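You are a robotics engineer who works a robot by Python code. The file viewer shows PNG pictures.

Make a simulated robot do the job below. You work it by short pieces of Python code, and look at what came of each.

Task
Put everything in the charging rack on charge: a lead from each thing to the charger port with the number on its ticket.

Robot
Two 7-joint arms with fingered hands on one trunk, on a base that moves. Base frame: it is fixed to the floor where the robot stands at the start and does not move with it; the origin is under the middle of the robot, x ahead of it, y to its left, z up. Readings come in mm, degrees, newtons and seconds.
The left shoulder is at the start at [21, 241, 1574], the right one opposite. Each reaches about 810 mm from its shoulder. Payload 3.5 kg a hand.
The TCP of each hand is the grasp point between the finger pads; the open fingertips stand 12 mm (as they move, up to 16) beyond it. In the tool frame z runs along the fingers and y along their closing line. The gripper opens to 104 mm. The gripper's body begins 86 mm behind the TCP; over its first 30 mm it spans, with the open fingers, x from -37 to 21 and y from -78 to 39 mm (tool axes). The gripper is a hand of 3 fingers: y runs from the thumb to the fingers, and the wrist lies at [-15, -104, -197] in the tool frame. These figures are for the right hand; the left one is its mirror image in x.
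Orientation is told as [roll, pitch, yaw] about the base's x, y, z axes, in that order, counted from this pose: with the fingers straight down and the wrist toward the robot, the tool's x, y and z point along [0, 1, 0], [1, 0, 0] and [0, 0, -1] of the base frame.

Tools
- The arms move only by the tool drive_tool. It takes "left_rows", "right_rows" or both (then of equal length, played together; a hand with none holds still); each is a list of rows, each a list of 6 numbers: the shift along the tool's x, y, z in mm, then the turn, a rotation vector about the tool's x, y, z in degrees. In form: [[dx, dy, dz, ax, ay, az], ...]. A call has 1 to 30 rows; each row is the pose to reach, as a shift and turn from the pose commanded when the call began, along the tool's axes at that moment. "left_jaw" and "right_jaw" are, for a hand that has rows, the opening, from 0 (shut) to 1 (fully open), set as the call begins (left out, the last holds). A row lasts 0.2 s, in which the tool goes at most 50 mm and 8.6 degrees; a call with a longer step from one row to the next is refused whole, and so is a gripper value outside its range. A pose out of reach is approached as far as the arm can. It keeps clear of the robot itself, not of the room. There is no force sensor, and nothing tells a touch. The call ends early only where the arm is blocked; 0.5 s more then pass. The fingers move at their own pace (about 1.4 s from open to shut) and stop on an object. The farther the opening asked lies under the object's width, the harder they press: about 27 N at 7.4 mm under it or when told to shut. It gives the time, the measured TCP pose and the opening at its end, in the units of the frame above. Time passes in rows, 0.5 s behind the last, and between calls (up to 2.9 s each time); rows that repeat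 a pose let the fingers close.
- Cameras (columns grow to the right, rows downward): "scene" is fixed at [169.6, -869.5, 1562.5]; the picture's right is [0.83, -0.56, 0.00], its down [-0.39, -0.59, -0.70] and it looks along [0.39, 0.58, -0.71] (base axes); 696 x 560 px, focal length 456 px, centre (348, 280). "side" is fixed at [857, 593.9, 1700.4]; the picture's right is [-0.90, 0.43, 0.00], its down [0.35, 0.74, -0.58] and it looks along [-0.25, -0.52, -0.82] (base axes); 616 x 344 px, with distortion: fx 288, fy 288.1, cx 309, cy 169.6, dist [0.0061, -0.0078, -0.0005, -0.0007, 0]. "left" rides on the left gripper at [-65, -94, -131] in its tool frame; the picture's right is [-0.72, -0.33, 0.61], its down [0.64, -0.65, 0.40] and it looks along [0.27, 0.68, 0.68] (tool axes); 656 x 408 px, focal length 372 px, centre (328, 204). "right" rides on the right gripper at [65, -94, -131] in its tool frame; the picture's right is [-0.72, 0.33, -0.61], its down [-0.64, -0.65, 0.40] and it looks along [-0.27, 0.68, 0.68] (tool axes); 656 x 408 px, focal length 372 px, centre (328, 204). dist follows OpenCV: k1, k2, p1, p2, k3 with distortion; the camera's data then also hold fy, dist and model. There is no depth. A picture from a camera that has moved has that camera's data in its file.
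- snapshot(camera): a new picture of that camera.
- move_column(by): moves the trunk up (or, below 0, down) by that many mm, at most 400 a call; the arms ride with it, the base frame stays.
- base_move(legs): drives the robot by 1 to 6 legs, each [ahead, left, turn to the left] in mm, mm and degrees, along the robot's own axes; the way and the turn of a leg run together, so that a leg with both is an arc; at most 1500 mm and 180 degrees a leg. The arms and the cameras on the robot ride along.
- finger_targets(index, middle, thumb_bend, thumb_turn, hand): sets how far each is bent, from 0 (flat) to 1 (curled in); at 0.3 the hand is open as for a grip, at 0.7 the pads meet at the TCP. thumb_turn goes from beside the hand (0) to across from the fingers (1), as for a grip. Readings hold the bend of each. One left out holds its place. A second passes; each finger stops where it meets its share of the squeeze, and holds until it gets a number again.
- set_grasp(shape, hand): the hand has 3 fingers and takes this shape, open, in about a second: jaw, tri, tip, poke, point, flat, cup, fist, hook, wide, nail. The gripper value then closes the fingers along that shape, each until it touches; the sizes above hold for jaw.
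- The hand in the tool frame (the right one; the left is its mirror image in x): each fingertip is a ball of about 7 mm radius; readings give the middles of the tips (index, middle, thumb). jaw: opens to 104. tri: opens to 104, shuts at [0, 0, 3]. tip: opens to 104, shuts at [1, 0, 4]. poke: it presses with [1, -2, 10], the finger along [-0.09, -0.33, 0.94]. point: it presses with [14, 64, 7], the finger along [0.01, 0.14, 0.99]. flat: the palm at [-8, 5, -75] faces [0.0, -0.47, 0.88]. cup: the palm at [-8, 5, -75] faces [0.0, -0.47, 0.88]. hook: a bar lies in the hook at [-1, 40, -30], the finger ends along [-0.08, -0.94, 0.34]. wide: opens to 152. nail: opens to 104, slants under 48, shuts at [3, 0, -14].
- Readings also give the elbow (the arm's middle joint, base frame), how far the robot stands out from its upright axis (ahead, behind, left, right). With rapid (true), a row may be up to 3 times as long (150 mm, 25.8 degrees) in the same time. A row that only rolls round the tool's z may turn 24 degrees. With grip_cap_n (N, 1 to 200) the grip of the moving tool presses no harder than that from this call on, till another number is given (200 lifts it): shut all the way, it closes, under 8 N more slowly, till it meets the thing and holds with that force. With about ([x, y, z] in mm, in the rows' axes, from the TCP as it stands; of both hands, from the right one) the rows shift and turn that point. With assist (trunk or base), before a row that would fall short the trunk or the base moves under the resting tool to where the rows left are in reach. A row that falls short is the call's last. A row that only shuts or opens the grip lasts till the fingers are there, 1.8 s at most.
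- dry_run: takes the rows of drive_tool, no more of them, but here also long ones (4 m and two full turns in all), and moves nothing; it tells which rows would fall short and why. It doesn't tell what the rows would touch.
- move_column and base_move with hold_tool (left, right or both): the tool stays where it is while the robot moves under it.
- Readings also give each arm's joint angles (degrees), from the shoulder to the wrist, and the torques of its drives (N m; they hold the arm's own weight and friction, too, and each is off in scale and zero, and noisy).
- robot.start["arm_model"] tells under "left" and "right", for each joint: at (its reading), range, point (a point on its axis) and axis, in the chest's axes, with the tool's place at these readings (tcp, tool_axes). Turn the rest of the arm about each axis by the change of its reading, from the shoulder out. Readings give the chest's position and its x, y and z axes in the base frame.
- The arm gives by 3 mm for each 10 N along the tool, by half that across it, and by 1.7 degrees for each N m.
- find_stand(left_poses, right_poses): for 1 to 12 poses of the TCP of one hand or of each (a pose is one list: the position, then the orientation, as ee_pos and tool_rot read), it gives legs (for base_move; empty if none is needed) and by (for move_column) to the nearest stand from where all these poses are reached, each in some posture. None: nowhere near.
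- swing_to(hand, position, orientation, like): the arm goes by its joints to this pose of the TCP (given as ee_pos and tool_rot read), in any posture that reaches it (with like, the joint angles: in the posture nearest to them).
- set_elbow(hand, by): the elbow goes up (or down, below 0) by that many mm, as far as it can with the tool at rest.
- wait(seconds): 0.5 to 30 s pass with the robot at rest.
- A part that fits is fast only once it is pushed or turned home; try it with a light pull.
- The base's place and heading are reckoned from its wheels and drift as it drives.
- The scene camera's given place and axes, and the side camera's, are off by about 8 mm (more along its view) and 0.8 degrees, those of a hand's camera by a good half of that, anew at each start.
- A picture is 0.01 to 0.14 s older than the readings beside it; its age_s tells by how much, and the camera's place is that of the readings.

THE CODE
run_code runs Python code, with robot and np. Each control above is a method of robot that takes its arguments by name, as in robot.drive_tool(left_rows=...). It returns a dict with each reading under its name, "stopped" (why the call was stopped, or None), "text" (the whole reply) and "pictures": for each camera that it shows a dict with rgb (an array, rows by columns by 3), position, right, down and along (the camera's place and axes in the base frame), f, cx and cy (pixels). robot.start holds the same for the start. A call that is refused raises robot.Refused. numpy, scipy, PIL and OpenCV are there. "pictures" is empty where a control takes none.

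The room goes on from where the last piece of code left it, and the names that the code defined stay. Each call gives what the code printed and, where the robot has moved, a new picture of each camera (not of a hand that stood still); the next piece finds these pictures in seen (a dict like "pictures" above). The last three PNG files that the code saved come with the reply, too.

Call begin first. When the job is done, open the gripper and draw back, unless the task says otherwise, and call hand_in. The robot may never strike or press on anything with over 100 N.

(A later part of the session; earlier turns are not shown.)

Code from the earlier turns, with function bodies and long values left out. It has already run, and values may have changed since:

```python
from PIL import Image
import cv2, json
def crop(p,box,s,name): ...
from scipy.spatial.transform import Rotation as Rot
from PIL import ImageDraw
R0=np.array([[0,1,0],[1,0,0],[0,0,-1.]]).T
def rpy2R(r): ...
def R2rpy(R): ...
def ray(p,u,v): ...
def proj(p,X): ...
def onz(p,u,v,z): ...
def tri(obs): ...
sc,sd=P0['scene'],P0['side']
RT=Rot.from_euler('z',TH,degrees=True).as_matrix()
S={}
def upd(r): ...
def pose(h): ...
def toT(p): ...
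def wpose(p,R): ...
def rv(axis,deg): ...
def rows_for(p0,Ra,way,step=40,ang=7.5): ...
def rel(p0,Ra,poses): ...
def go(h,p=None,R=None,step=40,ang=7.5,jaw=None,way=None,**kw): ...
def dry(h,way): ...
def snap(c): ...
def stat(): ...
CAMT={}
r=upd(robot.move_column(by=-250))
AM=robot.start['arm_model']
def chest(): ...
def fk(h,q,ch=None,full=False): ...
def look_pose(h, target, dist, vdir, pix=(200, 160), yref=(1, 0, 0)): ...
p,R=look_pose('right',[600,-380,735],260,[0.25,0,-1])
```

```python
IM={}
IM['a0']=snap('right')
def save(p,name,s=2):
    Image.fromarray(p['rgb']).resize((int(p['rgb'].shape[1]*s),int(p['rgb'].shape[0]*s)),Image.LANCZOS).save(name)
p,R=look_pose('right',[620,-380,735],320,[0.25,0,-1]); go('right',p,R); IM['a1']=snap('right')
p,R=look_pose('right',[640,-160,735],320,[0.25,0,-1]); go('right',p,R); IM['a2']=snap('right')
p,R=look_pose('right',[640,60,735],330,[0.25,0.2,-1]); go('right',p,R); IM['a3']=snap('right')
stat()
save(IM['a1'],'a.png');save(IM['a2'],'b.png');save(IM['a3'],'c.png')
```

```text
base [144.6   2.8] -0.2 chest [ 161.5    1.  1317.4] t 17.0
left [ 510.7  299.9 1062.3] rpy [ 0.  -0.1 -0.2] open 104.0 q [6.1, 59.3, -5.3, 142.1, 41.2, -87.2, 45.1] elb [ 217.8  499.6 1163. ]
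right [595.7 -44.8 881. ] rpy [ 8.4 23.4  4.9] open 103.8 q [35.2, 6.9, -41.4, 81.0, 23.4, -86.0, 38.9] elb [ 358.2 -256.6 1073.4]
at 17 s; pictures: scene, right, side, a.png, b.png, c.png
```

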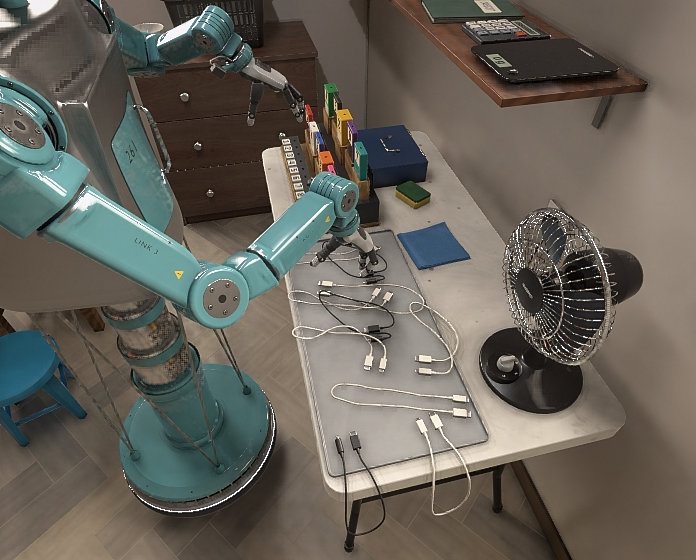

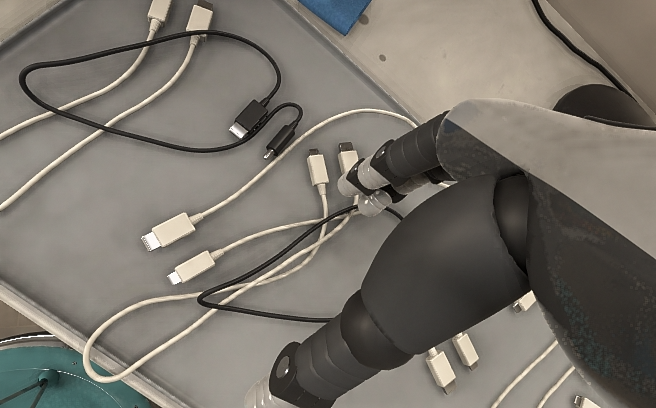

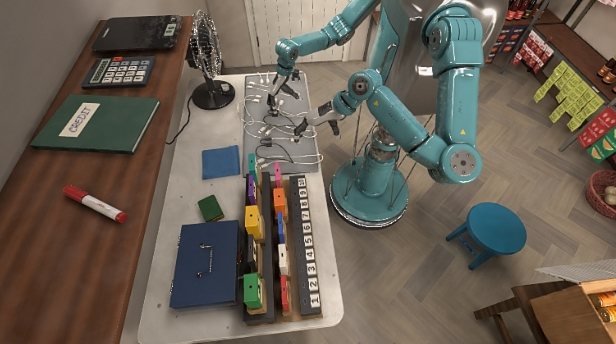

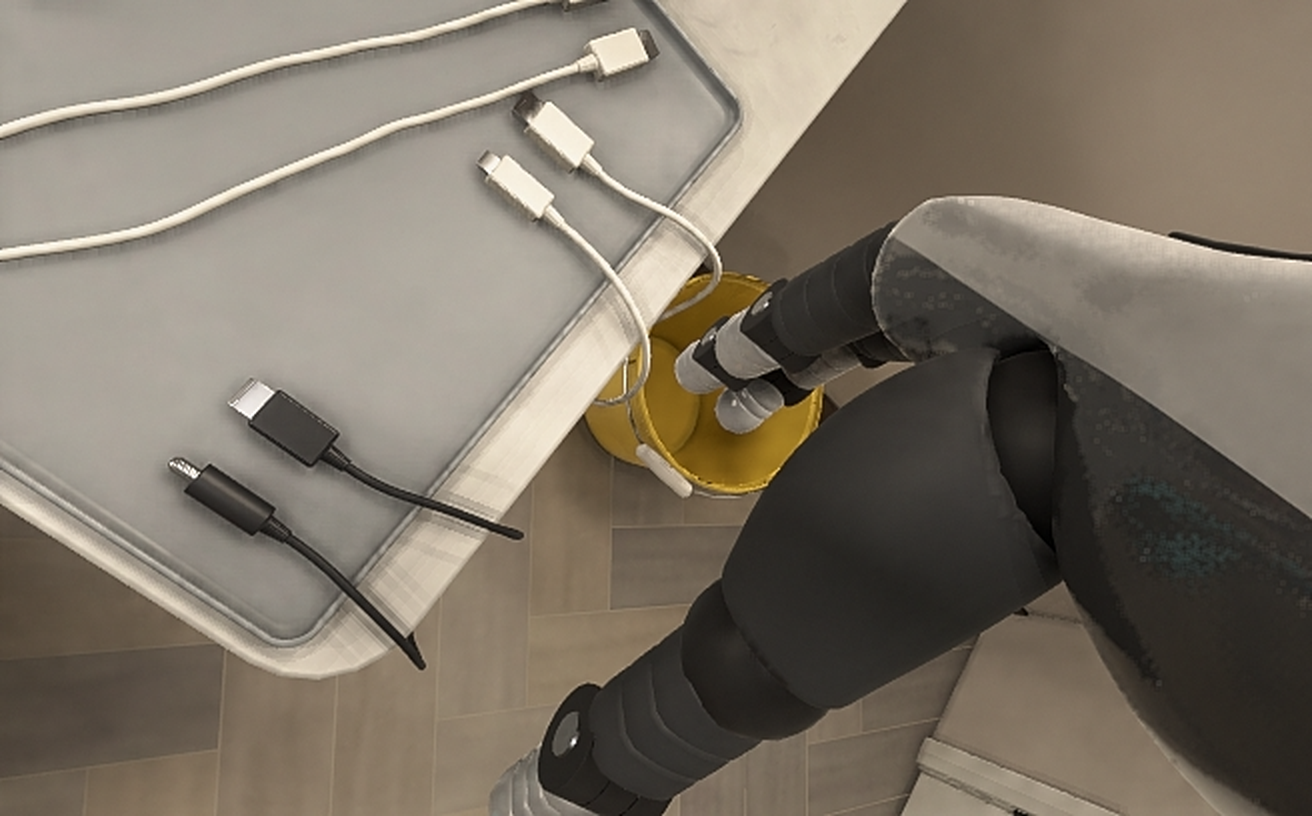

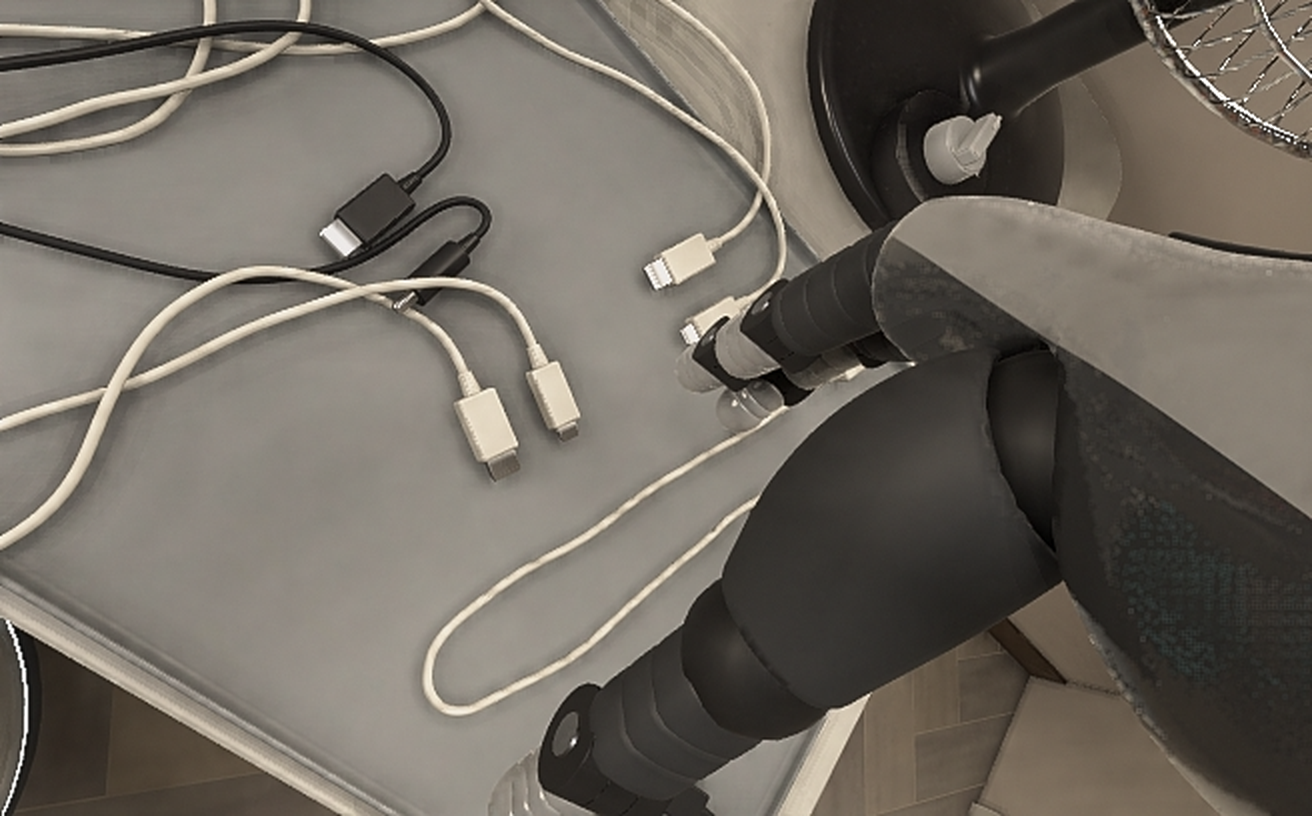

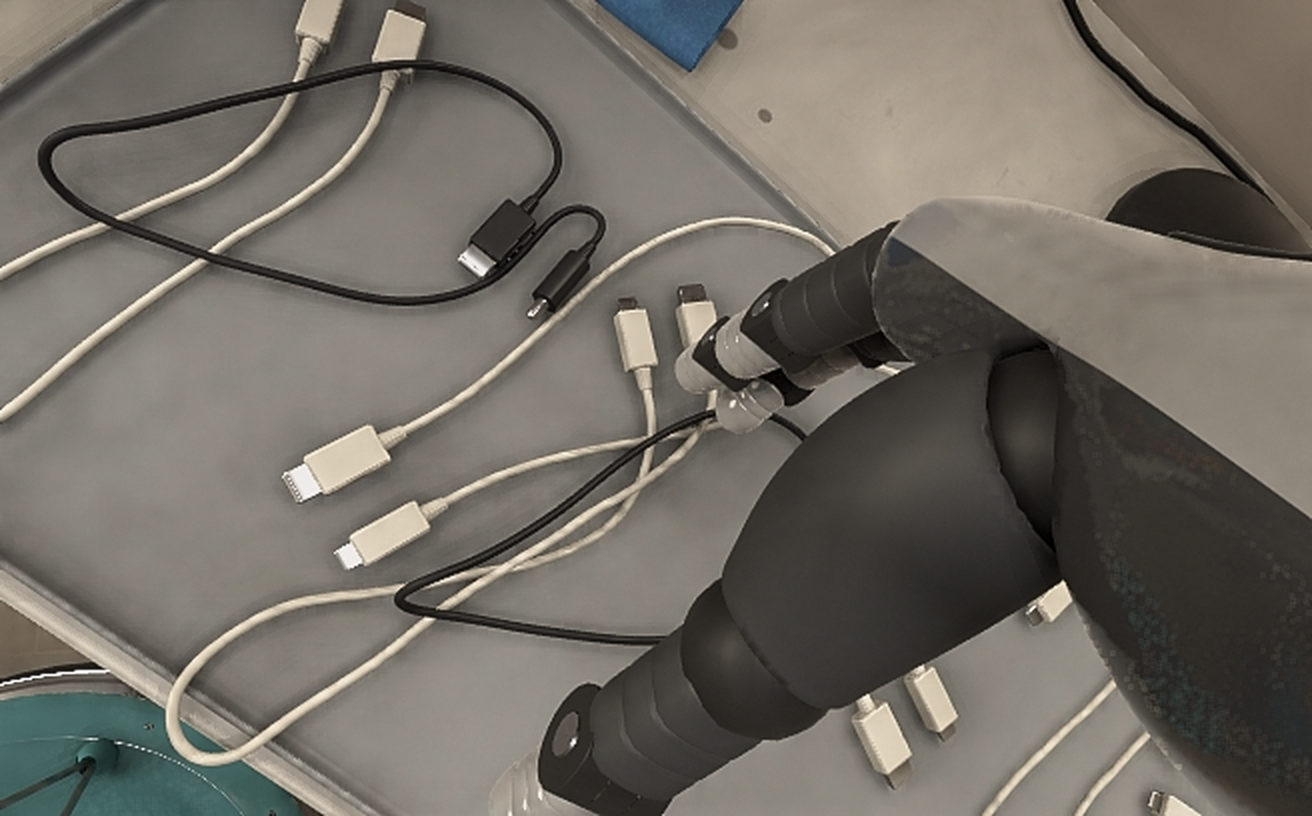

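```python
print(tri([(IM['a2'],472/2,402/2),(IM['a3'],855/2,718/2),(IM['a0'],151,218)]))
print(tri([(IM['a2'],484/2,427/2),(IM['a3'],880/2,740/2),(IM['a0'],164,225)]))
print(tri([(IM['a2'],555/2,393/2),(IM['a3'],931/2,700/2),(IM['a0'],194,212)]))
print(tri([(IM['a1'],620/2,50/2),(IM['a0'],335,219)]),tri([(IM['a1'],560/2,133/2),(IM['a0'],325,253)]))
def ortho(p,u0,u1,v0,v1,z,s=4):
    # top view: up = +u, left = +v
    us=u1-np.arange(int((u1-u0)*s))/s; vs=v1-np.arange(int((v1-v0)*s))/s
    U,V=np.meshgrid(us,vs,indexing='ij'); X=np.stack([U,V,np.full_like(U,z)],-1)
    uv=proj(p,X).astype(np.float32)
    return cv2.remap(p['rgb'],uv[...,0]-0.5,uv[...,1]-0.5,cv2.INTER_CUBIC)
p,R=look_pose('right',[650,-150,740],250,[0.25,0,-1]); print(p,p+R@[6,59,10])
```

```text
(array([ 628. , -199.6,  746.9]), [3.7, 0.5, 3.5])
(array([ 625. , -210.6,  753.2]), [0.4, 0.6, 1.0])
(array([ 654.1, -223.5,  754.7]), [1.0, 0.3, 0.8])
(array([ 774.2, -365.6,  753.5]), [0.4, 0.4]) (array([ 721.5, -372.9,  752.6]), [0.3, 0.3])
[ 625.3 -223.3  827. ] [ 675.3 -218.   794. ]
at 17 s; pictures: none, as the robot has not moved
```

```python
def low(p,R,h='right'):
    s=1 if h=='right' else -1
    pts=np.array([[6*s,66,10],[-11*s,66,10],[0,-66,10],[6*s,74,0],[-28*s,40,-90],[65*s,-94,-131]])
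    return (p+pts@R.T)[:,2].min()
p,R=look_pose('right',[640,-220,750],205,[0.35,0.25,-1],pix=(130,170)); print(p,low(p,R))
go('right',p+[0,0,40],R); go('right',p,R); IM['b1']=snap('right')
p,R=look_pose('right',[550,-385,750],205,[0.35,0.25,-1],pix=(130,170)); print(p,low(p,R))
go('right',p,R); IM['b2']=snap('right')
p,R=look_pose('right',[590,50,750],205,[0.35,0.25,-1],pix=(130,170)); print(p,low(p,R))
go('right',p+[0,0,10],R); IM['b3']=snap('right')
crop(IM['b1'],(30,90,260,260),5,'a.png');crop(IM['b2'],(30,90,260,260),5,'b.png');crop(IM['b3'],(30,90,260,260),5,'c.png')
```

```text
[ 643.8 -318.8  785.6] 762.4463007518224
go err right 3.1 0.5
[ 553.8 -483.8  785.6] 762.4463007518224
go err right 3.6 0.6
[593.8 -48.8 785.6] 762.4463007518224
go err right 3.7 0.3
at 24 s; pictures: scene, right, side, a.png, b.png, c.png
```

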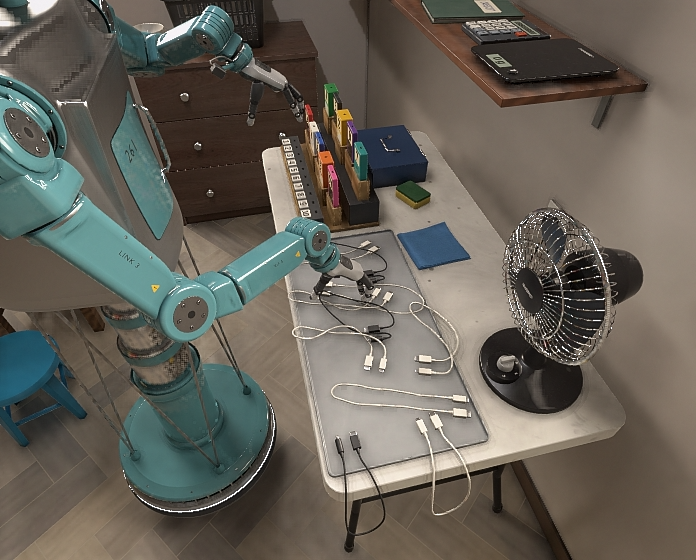

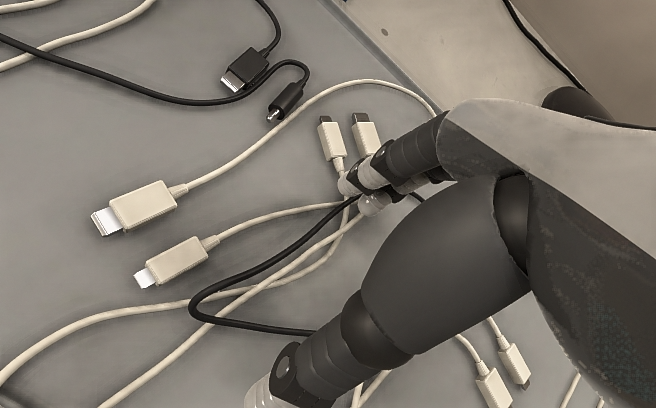

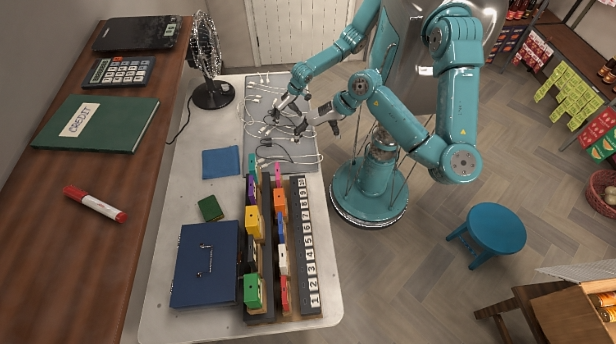

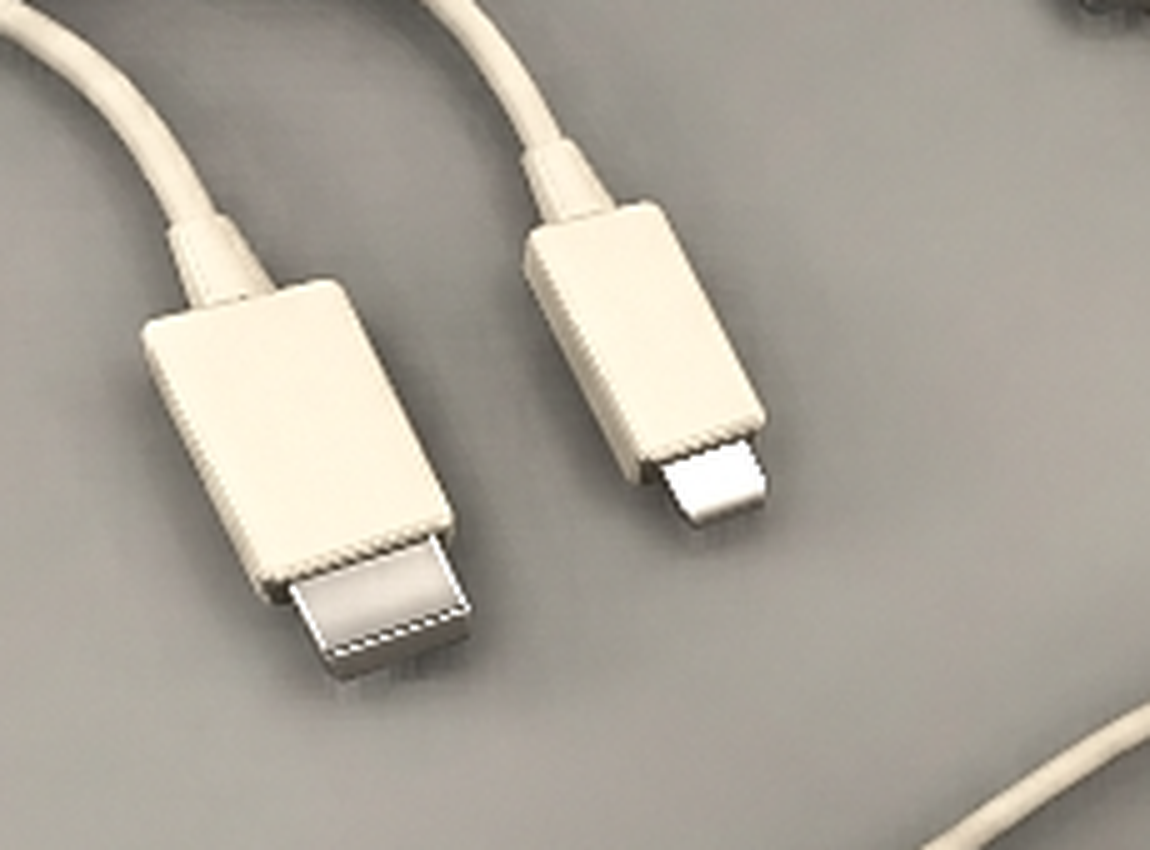

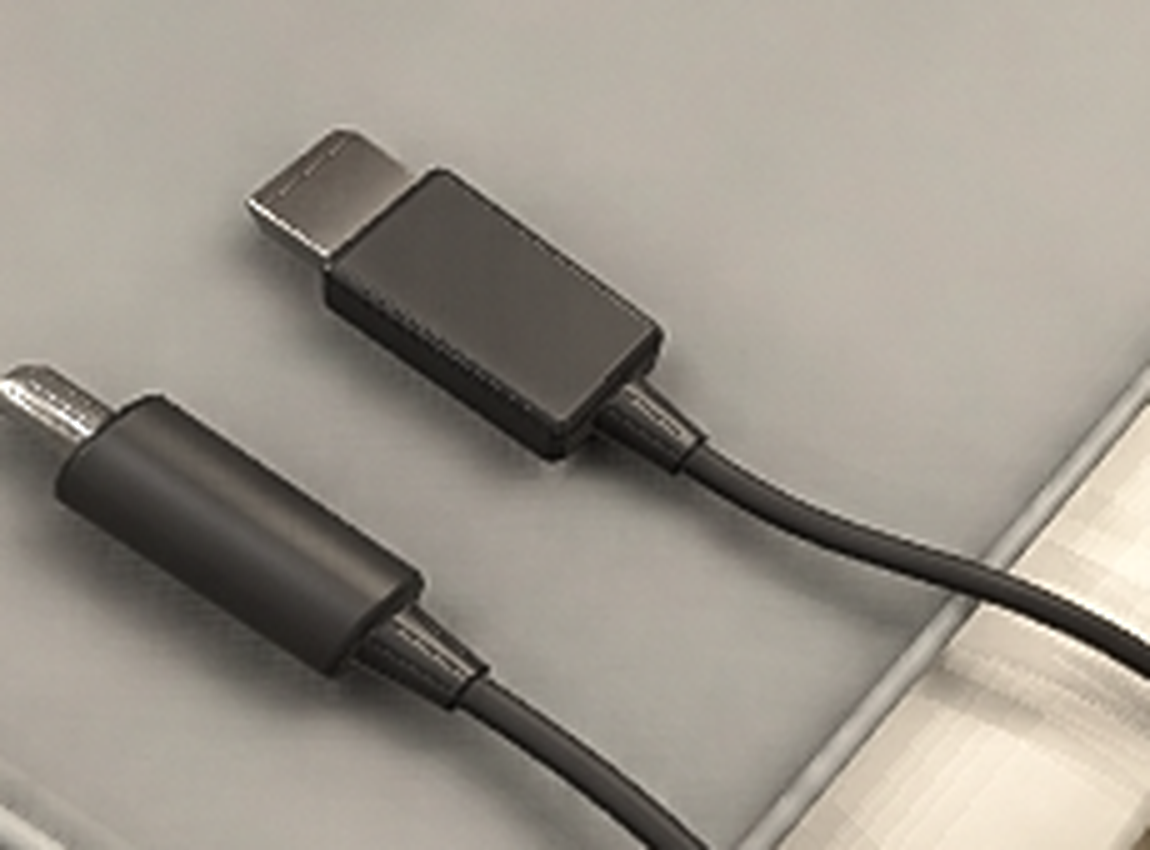

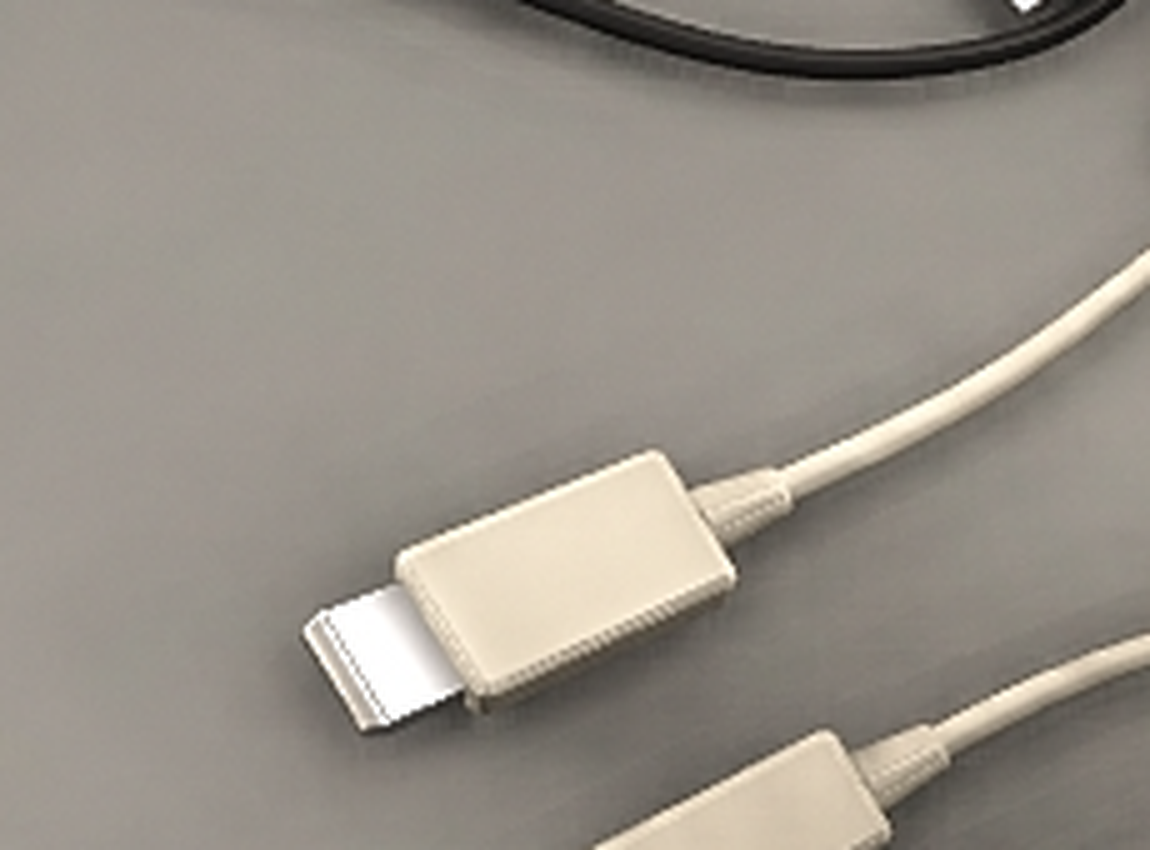

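```python
go('right',[560,-120,930],R0)
def grid(img,u0,u1,v0,v1,s,d=10):
    im=Image.fromarray(img);dr=ImageDraw.Draw(im)
    for u in range(int(np.ceil(u0/d))*d,int(u1)+1,d):
        y=(u1-u)*s; dr.line([(0,y),(8,y)],fill=(255,0,0)); dr.text((10,y-5),str(u),fill=(255,0,0))
        for v in range(int(np.ceil(v0/d))*d,int(v1)+1,d):
            x=(v1-v)*s; dr.ellipse([x-1,y-1,x+1,y+1],fill=(255,0,0))
    for v in range(int(np.ceil(v0/d))*d,int(v1)+1,d):
        x=(v1-v)*s; dr.text((x-8,0),str(v),fill=(255,0,0))
    return im
def og(p,u0,u1,v0,v1,z,s=10,d=10): return grid(ortho(p,u0,u1,v0,v1,z,s),u0,u1,v0,v1,s,d)
og(IM['b1'],600,680,-250,-170,754).save('a.png')
og(IM['b2'],510,590,-430,-350,754).save('b.png')
og(IM['b3'],560,640,0,80,754).save('c.png')
```

```text
at 25 s; pictures: scene, right, side, a.png, b.png, c.png
```

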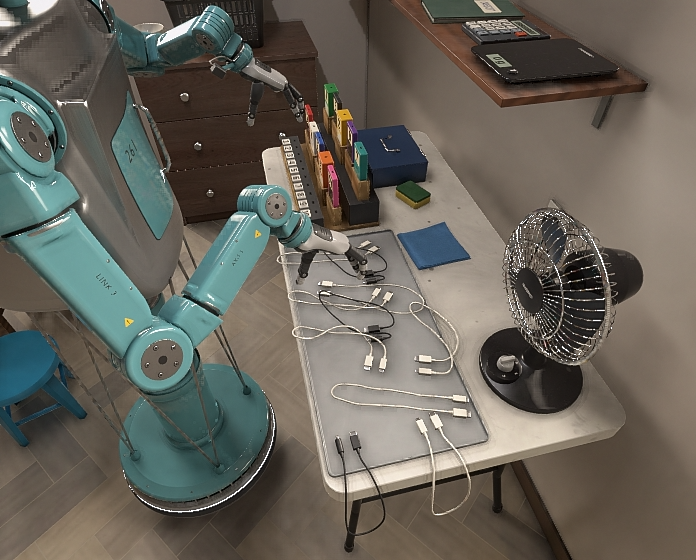

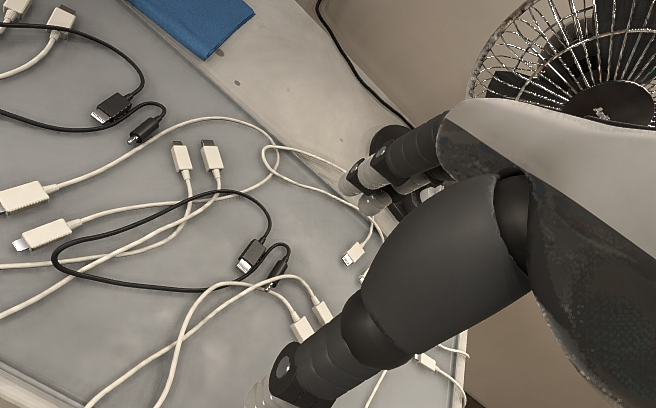

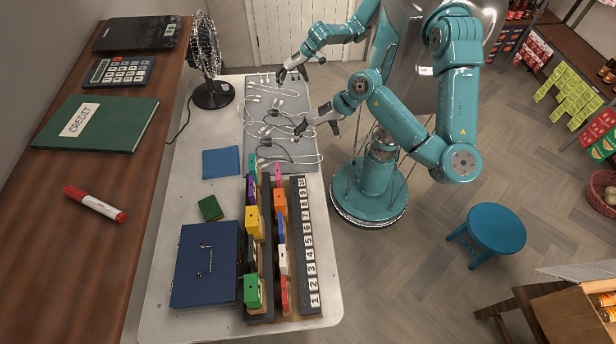

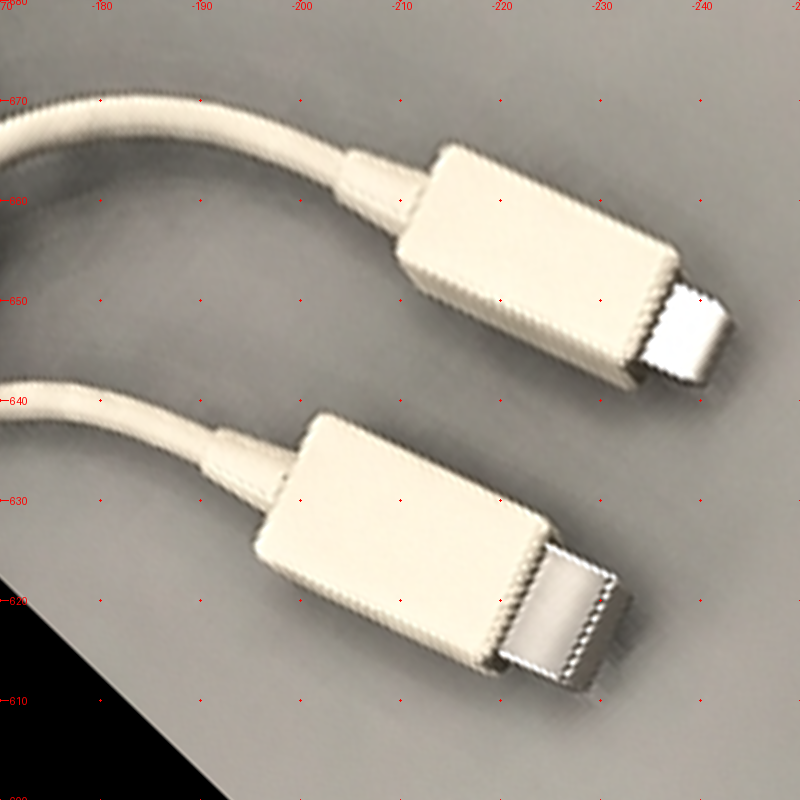

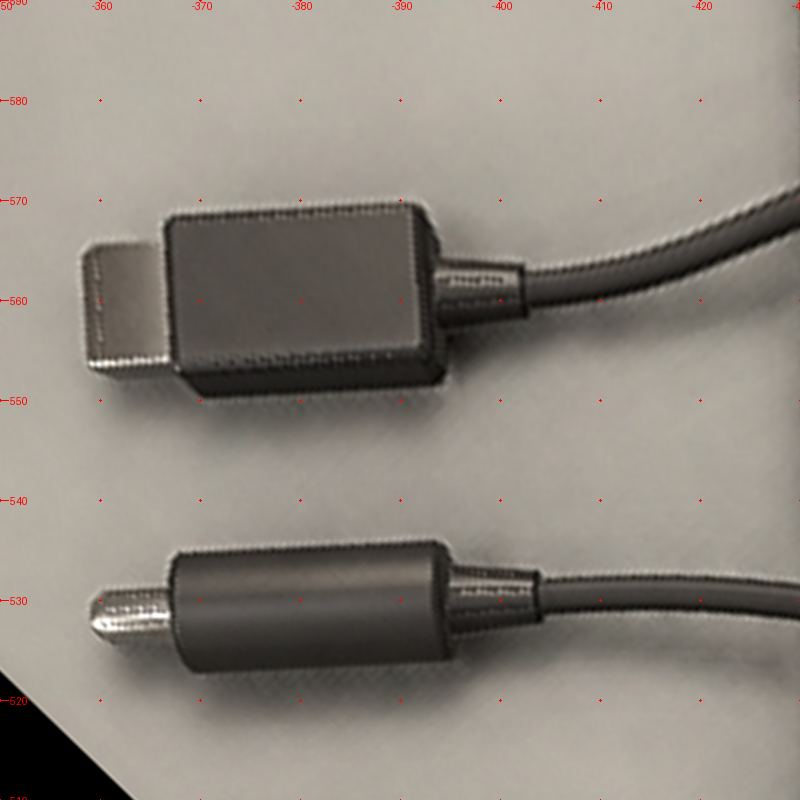

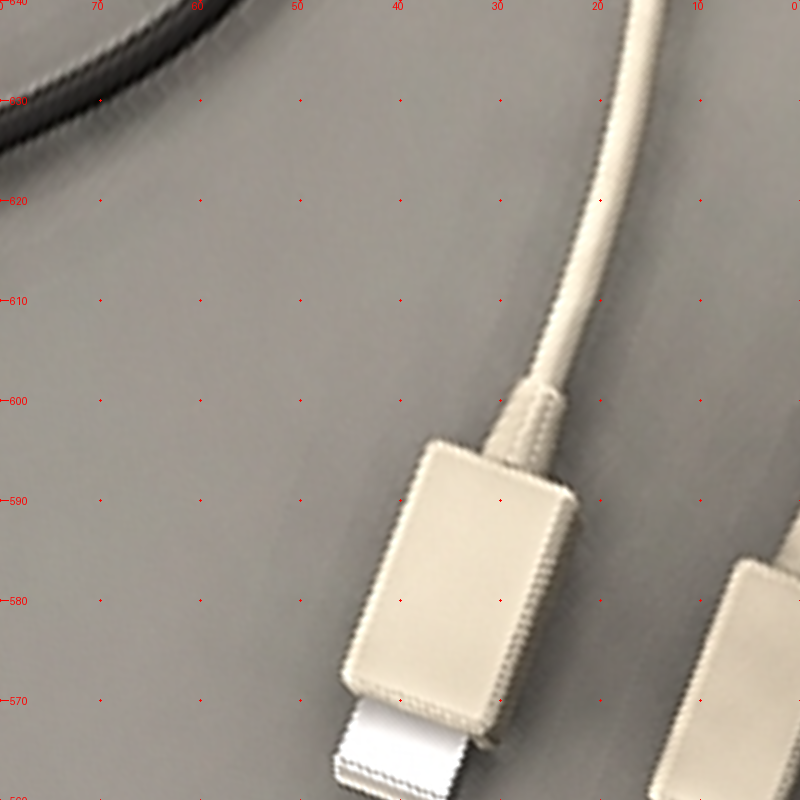

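```python
go('right',[500,-250,1020],R0)
upd(robot.move_column(by=60))
upd(robot.base_move(legs=[[-40,560,0]])); stat()
p,R=look_pose('right',[660,380,860],330,[0.6,0.1,-1],pix=(170,190)); print(p,R2rpy(R),low(p,R)); print(dry('right',[(p,R)]))
```

```text
base [ 98.6 554.4] -0.3 chest [ 112.4  552.1 1376.4] t 31.6
left [ 471.9  849.9 1121.1] rpy [ 0.  -0.1 -0.3] open 104.0 q [7.5, 59.4, -7.7, 140.3, 41.3, -86.8, 45.0] elb [ 179.  1046.6 1224.1]
right [ 460.5  301.  1079.9] rpy [ 0.3  0.2 -0. ] open 103.8 q [4.8, 38.7, -12.4, 141.3, 23.3, -95.3, 36.5] elb [ 170.8  124.8 1141.5]
[ 584.1  291.6 1005.8] [1.9 0.8 0.1] 994.5909484512931
every row is in reach
right fingertips at the last pose, as now bent (base frame): [[705.0, 53.0, 1002.0], [700.0, 37.0, 1001.0], [593.0, 88.0, 1005.0]]
at 32 s; pictures: scene, right, left, side
```

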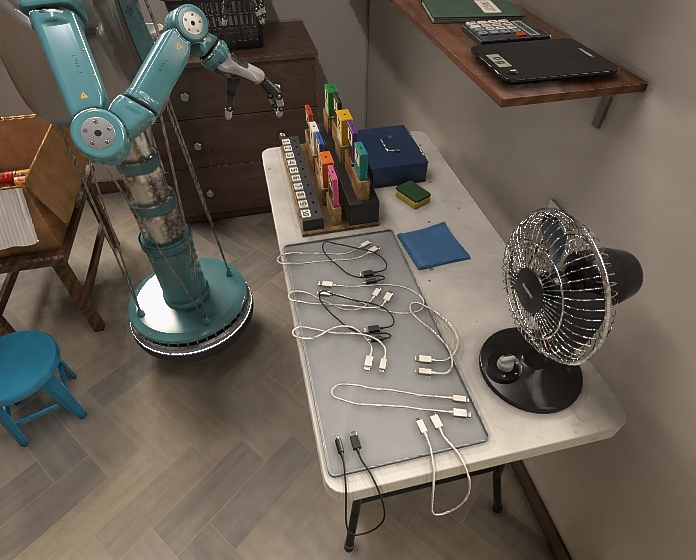

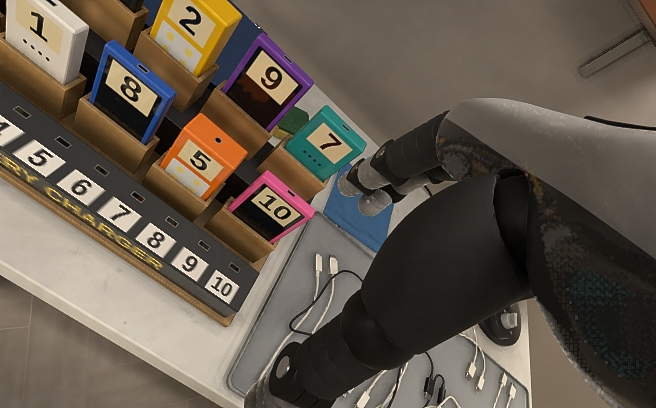

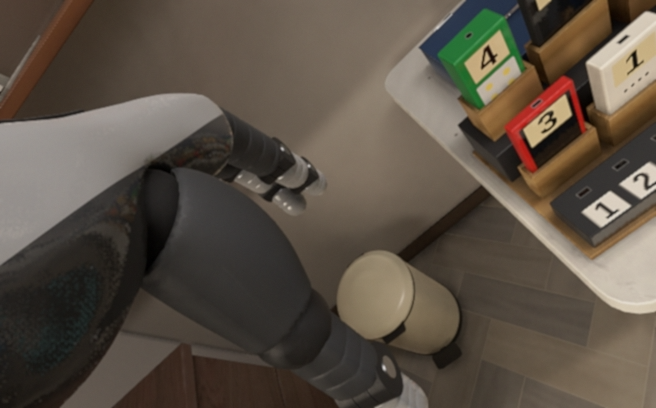

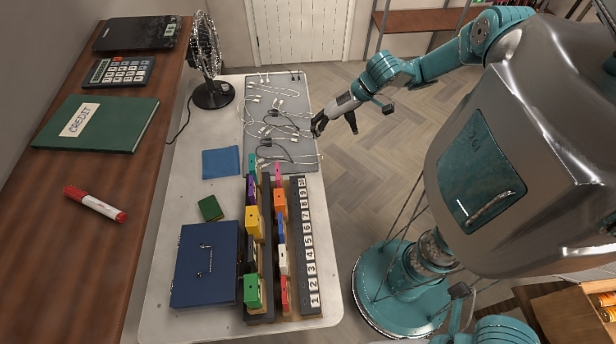

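```python
scT,sdT=toT(sc),toT(sd)
print('shelf',tri([(scT,501,96),(sdT,193,17)]))
def handpts(h,op=104):
    s=1 if h=='right' else -1
    y=op/2+16
    P=[[6,y,10],[-11,y,10],[0,-y,10],[24,y+6,-30],[-28,y+6,-30],[0,-y,-40],[21,39,-86],[-37,39,-86],[21,-78,-86],[-37,-78,-86],
       [85,-94,-131],[65,-114,-131],[65,-74,-111],[65,-94,-160],[-60,-104,-197],[30,-104,-197],[-15,-150,-197],[-15,-60,-197]]
    P=np.array(P,float);P[:,0]*=s;return P
BOX=[('table',[490,-460,0],[1100,745,748]),('charger',[560,245,0],[620,710,800]),('front',[635,245,0],[685,710,915]),('back',[705,245,0],[765,710,985]),
     ('shelf',[850,0,1130],[1100,1100,1330]),('fan',[820,-470,0],[1100,-130,1160]),('cash',[760,400,0],[1000,720,850])]
def clear(h,p,R,op=104,skip=()):
    X=p+handpts(h,op)@R.T;best=(1e9,'')
    for n,a,b in BOX:
        if n in skip: continue
        d=np.linalg.norm(np.maximum(0,np.maximum(np.array(a)-X,X-np.array(b))),axis=1).min()
        best=min(best,(round(float(d),1),n))
    return best
cal=[]
plan=[([660,380,860],340,[0.6,0.1,-1],(170,190),(1,0,0)),
([660,380,860],360,[0.3,0.4,-1],(170,190),(1,0.7,0)),
([660,480,860],360,[0.2,0.6,-1],(150,120),(0.3,1,0)),
([660,480,860],380,[0.9,0.5,-1],(200,200),(1,0.4,0)),
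([660,580,860],360,[0.5,0.5,-1],(200,120),(0.6,1,0)),
([660,580,860],360,[0.6,0.1,-1],(140,220),(1,0.3,0)),
([660,480,860],380,[0.7,-0.3,-1],(140,220),(1,0,0)),
([660,380,860],380,[0.7,-0.3,-1],(200,120),(1,-0.5,0)),
([660,380,860],330,[1.2,0.2,-1],(200,160),(1,-0.8,0)),
([660,480,860],330,[1.2,0.6,-1],(200,160),(1,-0.4,0)),
([660,330,860],330,[0.3,0,-1],(120,160),(1,0,0))]
PS=[look_pose('right',*a) for a in plan]
for p,R in PS: print(p,R2rpy(R),clear('right',p,R))
print(dry('right',PS))
```

```text
shelf (array([ 878.2,  -85.7, 1237.7]), [3.3, 3.3])
[ 579.   290.7 1014.4] [1.9 0.8 0.1] (60.9, 'back')
[ 658.4  255.  1034.3] [ 5.   6.4 36. ] (30.9, 'back')
[ 717.2  352.  1046.2] [-15.2   4.3  73.2] (44.9, 'back')
[ 552.   348.1 1006.9] [  8.4 -12.1  20.2] (88.7, 'back')
[ 643.8  445.7 1037.4] [-18.7   7.5  57.7] (40.2, 'back')
[ 600.6  500.7 1054.3] [-8.3 -5.  17.1] (75.8, 'back')
[ 560.   467.5 1074.4] [-20.8  -7.5   2.3] (115.6, 'back')
[ 489.6  362.2 1030.4] [ -6.3   4.4 -26.4] (129.8, 'front')
[494.9 318.2 917.9] [ 38.6   4.8 -34.3] (78.3, 'front')
[516.7 372.7 908.8] [ 41.4   3.8 -18. ] (50.6, 'front')
[ 630.5  238.7 1041. ] [-12.2  13.5   0. ] (31.5, 'back')
every row is in reach
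right fingertips at the last pose, as now bent (base frame): [[727.0, -13.0, 1023.0], [722.0, -29.0, 1026.0], [619.0, 22.0, 1053.0]]
at 32 s; pictures: scene, side
```

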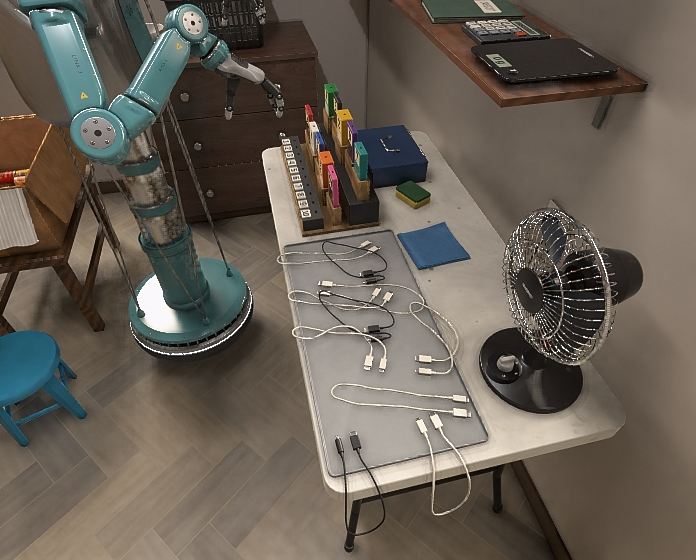

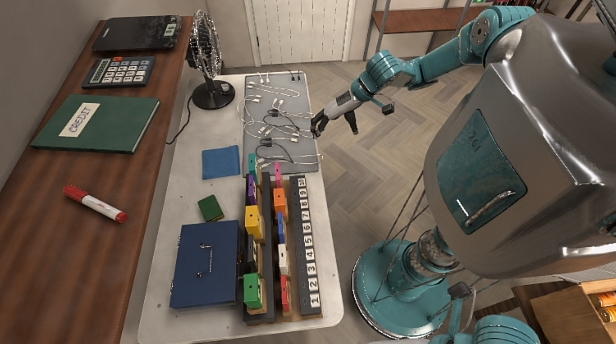

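```python
def pathclear(h,way,op=104,skip=()):
    p0,Ra=pose(h); return min(clear(h,p,R,op,skip) for p,R in rows_for(p0,Ra,way,15,4))
def sgo(h,p=None,R=None,way=None,margin=15,skip=(),**kw):
    p0,Ra=pose(h)
    if way is None: way=[(np.array(p0 if p is None else p,float),Ra if R is None else R)]
    c=pathclear(h,way,S[h+'_opening'],skip)
    if c[0]<margin: raise Exception(f'path not clear {c}')
    return go(h,way=way,**kw)
def wait(t=0.5): return upd(robot.wait(seconds=t))
cal=[]
for i,(p,R) in enumerate(PS):
    if i==10: sgo('right',[500,300,1030])
    sgo('right',p,R); wait(1.0); q=snap('right'); cal.append(q)
    print(i,pose('right')[0]-p, R2rpy(pose('right')[1])-R2rpy(R), S['right_joint angles'])
def sheet(ims,n,name,s=1):
    ims=[np.array(i['rgb'] if isinstance(i,dict) else i) for i in ims]
    H=max(i.shape[0] for i in ims);W=max(i.shape[1] for i in ims)
    out=np.zeros((H*((len(ims)+n-1)//n),W*n,3),np.uint8)
    for k,i in enumerate(ims): out[H*(k//n):H*(k//n)+i.shape[0],W*(k%n):W*(k%n)+i.shape[1]]=i
    im=Image.fromarray(out)
    if s!=1: im=im.resize((int(im.width*s),int(im.height*s)),Image.LANCZOS)
    im.save(name)
sheet([c['rgb'][:,:440] for c in cal],4,'a.png')
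```

```text
0 [-1.7 -0.8 -1.4] [0.1 0.  0. ] [18.1, 31.5, -18.9, 108.7, 22.9, -77.7, 26.6]
1 [ 1.4 -0.5  1. ] [-0.   0.1  0.1] [46.5, 30.9, -24.5, 66.5, 58.1, -76.9, -27.5]
2 [-0.7 -0.4  0.4] [ 0.2 -0.  -0. ] [56.3, 19.0, -33.6, 55.0, 60.4, -71.1, -66.9]
3 [ 2.2 -1.1  0.2] [-0.2 -0.2  0.2] [5.4, 28.7, -11.9, 112.9, 37.1, -58.4, 2.1]
4 [-2.4  0.6  1.3] [-0.   0.   0.1] [43.4, 16.3, -41.2, 87.9, 33.1, -76.0, -24.4]
go err right 3.8 0.6
5 [ 2.6  2.  -1.8] [ 0.2 -0.1 -0.3] [37.0, 10.7, -47.4, 101.1, 5.2, -84.6, 30.4]
6 [ 0.2 -1.   0.5] [-0.1 -0.2 -0.2] [36.1, 8.4, -54.7, 109.1, -14.4, -106.8, 38.3]
go err right 4.8 0.1
7 [-3.5 -2.3  0.7] [-0.2 -0.1  0.1] [18.4, 18.3, -35.0, 123.4, -7.3, -114.6, 53.9]
8 [ 2.4  1.3 -0.6] [0.1 0.3 0.1] [-15.1, 25.9, -10.6, 111.0, 10.2, -41.5, 72.0]
9 [ 0.5  2.  -0.4] [-0.2 -0.2  0.1] [-3.4, 32.5, -24.2, 101.6, 25.1, -32.4, 61.1]
10 [ 1.5 -0.6 -0. ] [ 0.2  0.2 -0.2] [49.5, 38.3, -46.1, 86.2, 35.9, -84.9, 25.9]
at 61 s; pictures: scene, right, side, a.png
```

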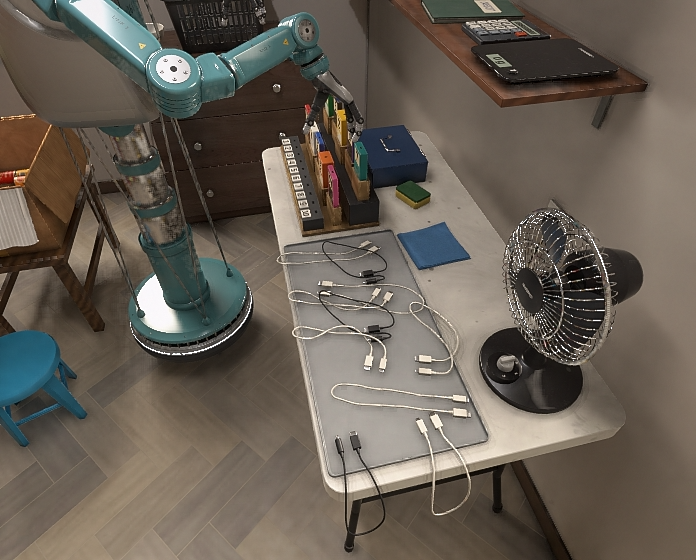

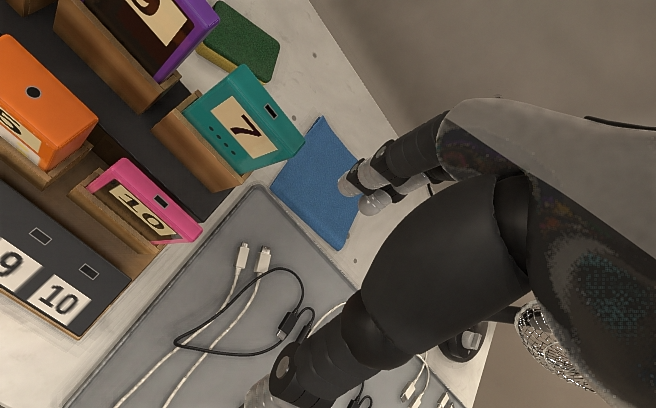

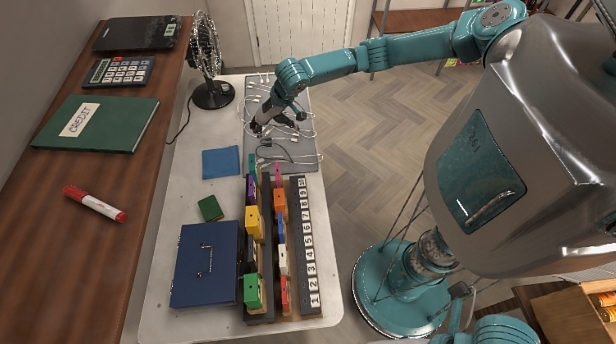

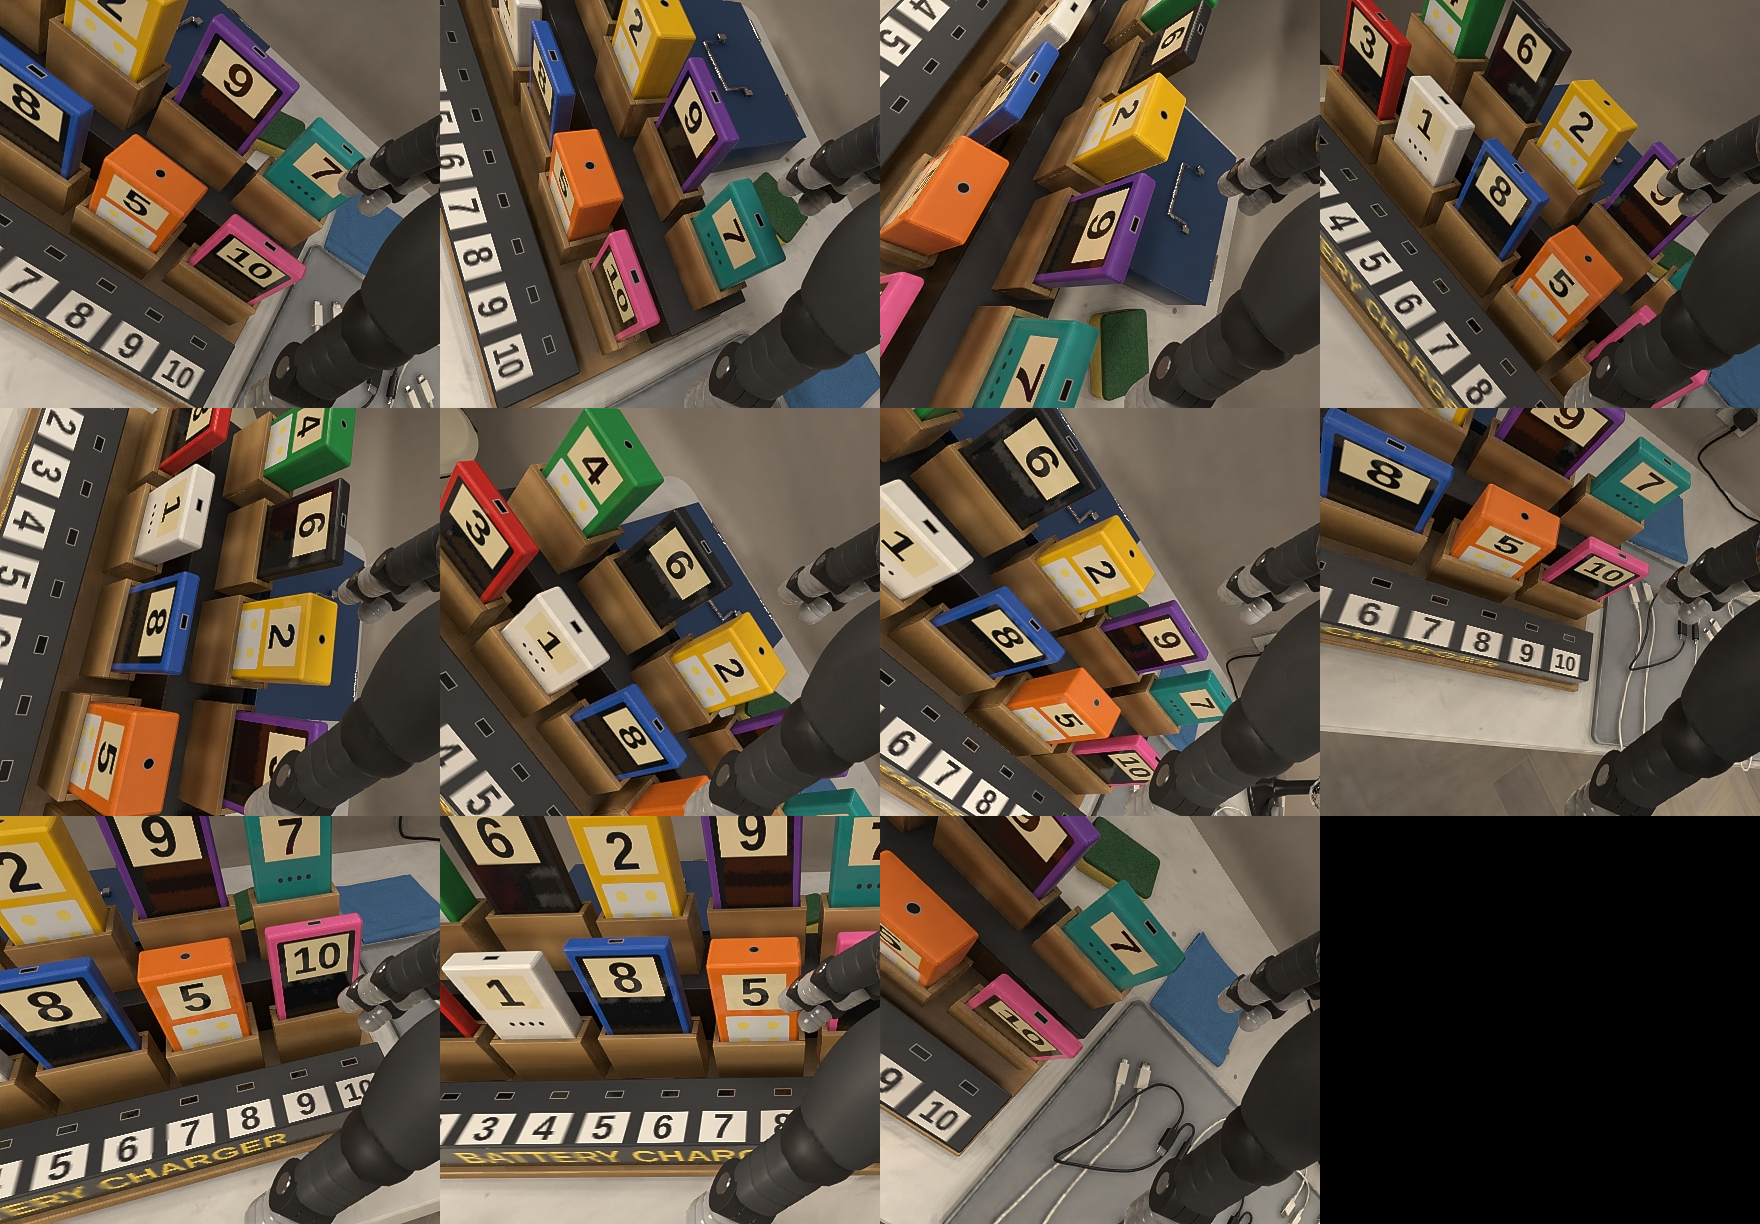

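```python
ob={'orange':[(0,160,173),(1,150,166),(4,148,356),(3,265,264)],'pink':[(0,268,245),(1,196,278),(10,160,201)],'purple':[(0,264,49),(1,280,108),(2,257,228)],
'blue':[(0,38,69),(1,119,70),(4,185,208),(5,211,311)],'teal':[(1,319,219),(10,270,111),(2,186,390)],'yellow':[(4,321,230),(5,322,243),(3,290,101)],
'white':[(4,200,95),(5,136,214),(3,130,101)],'black':[(4,343,113),(5,266,138),(3,221,20)],'green':[(5,188,36)],'red':[(5,56,95),(3,62,15)],
'p10':[(0,198,343),(1,108,344),(10,88,271)],'p7':[(0,56,253),(1,62,185),(4,23,296)],'p4':[(1,11,36),(4,72,128),(5,7,273)],'p5':[(1,28,80),(4,57,180),(5,40,317)]}
L={}
for k,o in ob.items():
    if len(o)>1:
        X,e=tri([(cal[i],u+.5,v+.5) for i,u,v in o]);L[k]=X;print(k,X,e)
L['green']=onz(cal[5],188,36,L['yellow'][2]);print(L['green'])
```

```text
orange [644.5 387.8 890.3] [2.0, 2.1, 1.5, 3.2]
pink [647.3 291.5 901. ] [0.4, 0.4, 0.1]
purple [721.4 385.3 979.5] [3.3, 5.4, 3.7]
blue [650.  490.  888.9] [4.5, 5.4, 4.3, 2.0]
teal [718.1 293.5 971.3] [1.1, 1.3, 2.1]
yellow [718.4 485.4 970.7] [4.1, 0.5, 4.3]
white [644.1 583.5 891.3] [5.0, 1.1, 5.4]
black [714.8 581.9 981.3] [1.7, 1.0, 0.8]
red [641.2 680.9 904. ] [2.0, 2.0]
p10 [591.3 276.2 794.3] [1.3, 0.5, 1.0]
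p7 [585.8 416.  811.6] [6.2, 6.8, 4.1]
p4 [584.5 580.  801. ] [9.4, 26.1, 18.0]
p5 [587.6 537.2 790.3] [9.4, 27.3, 19.4]
[714.7 678.9 970.7]
at 61 s; pictures: none, as the robot has not moved
```

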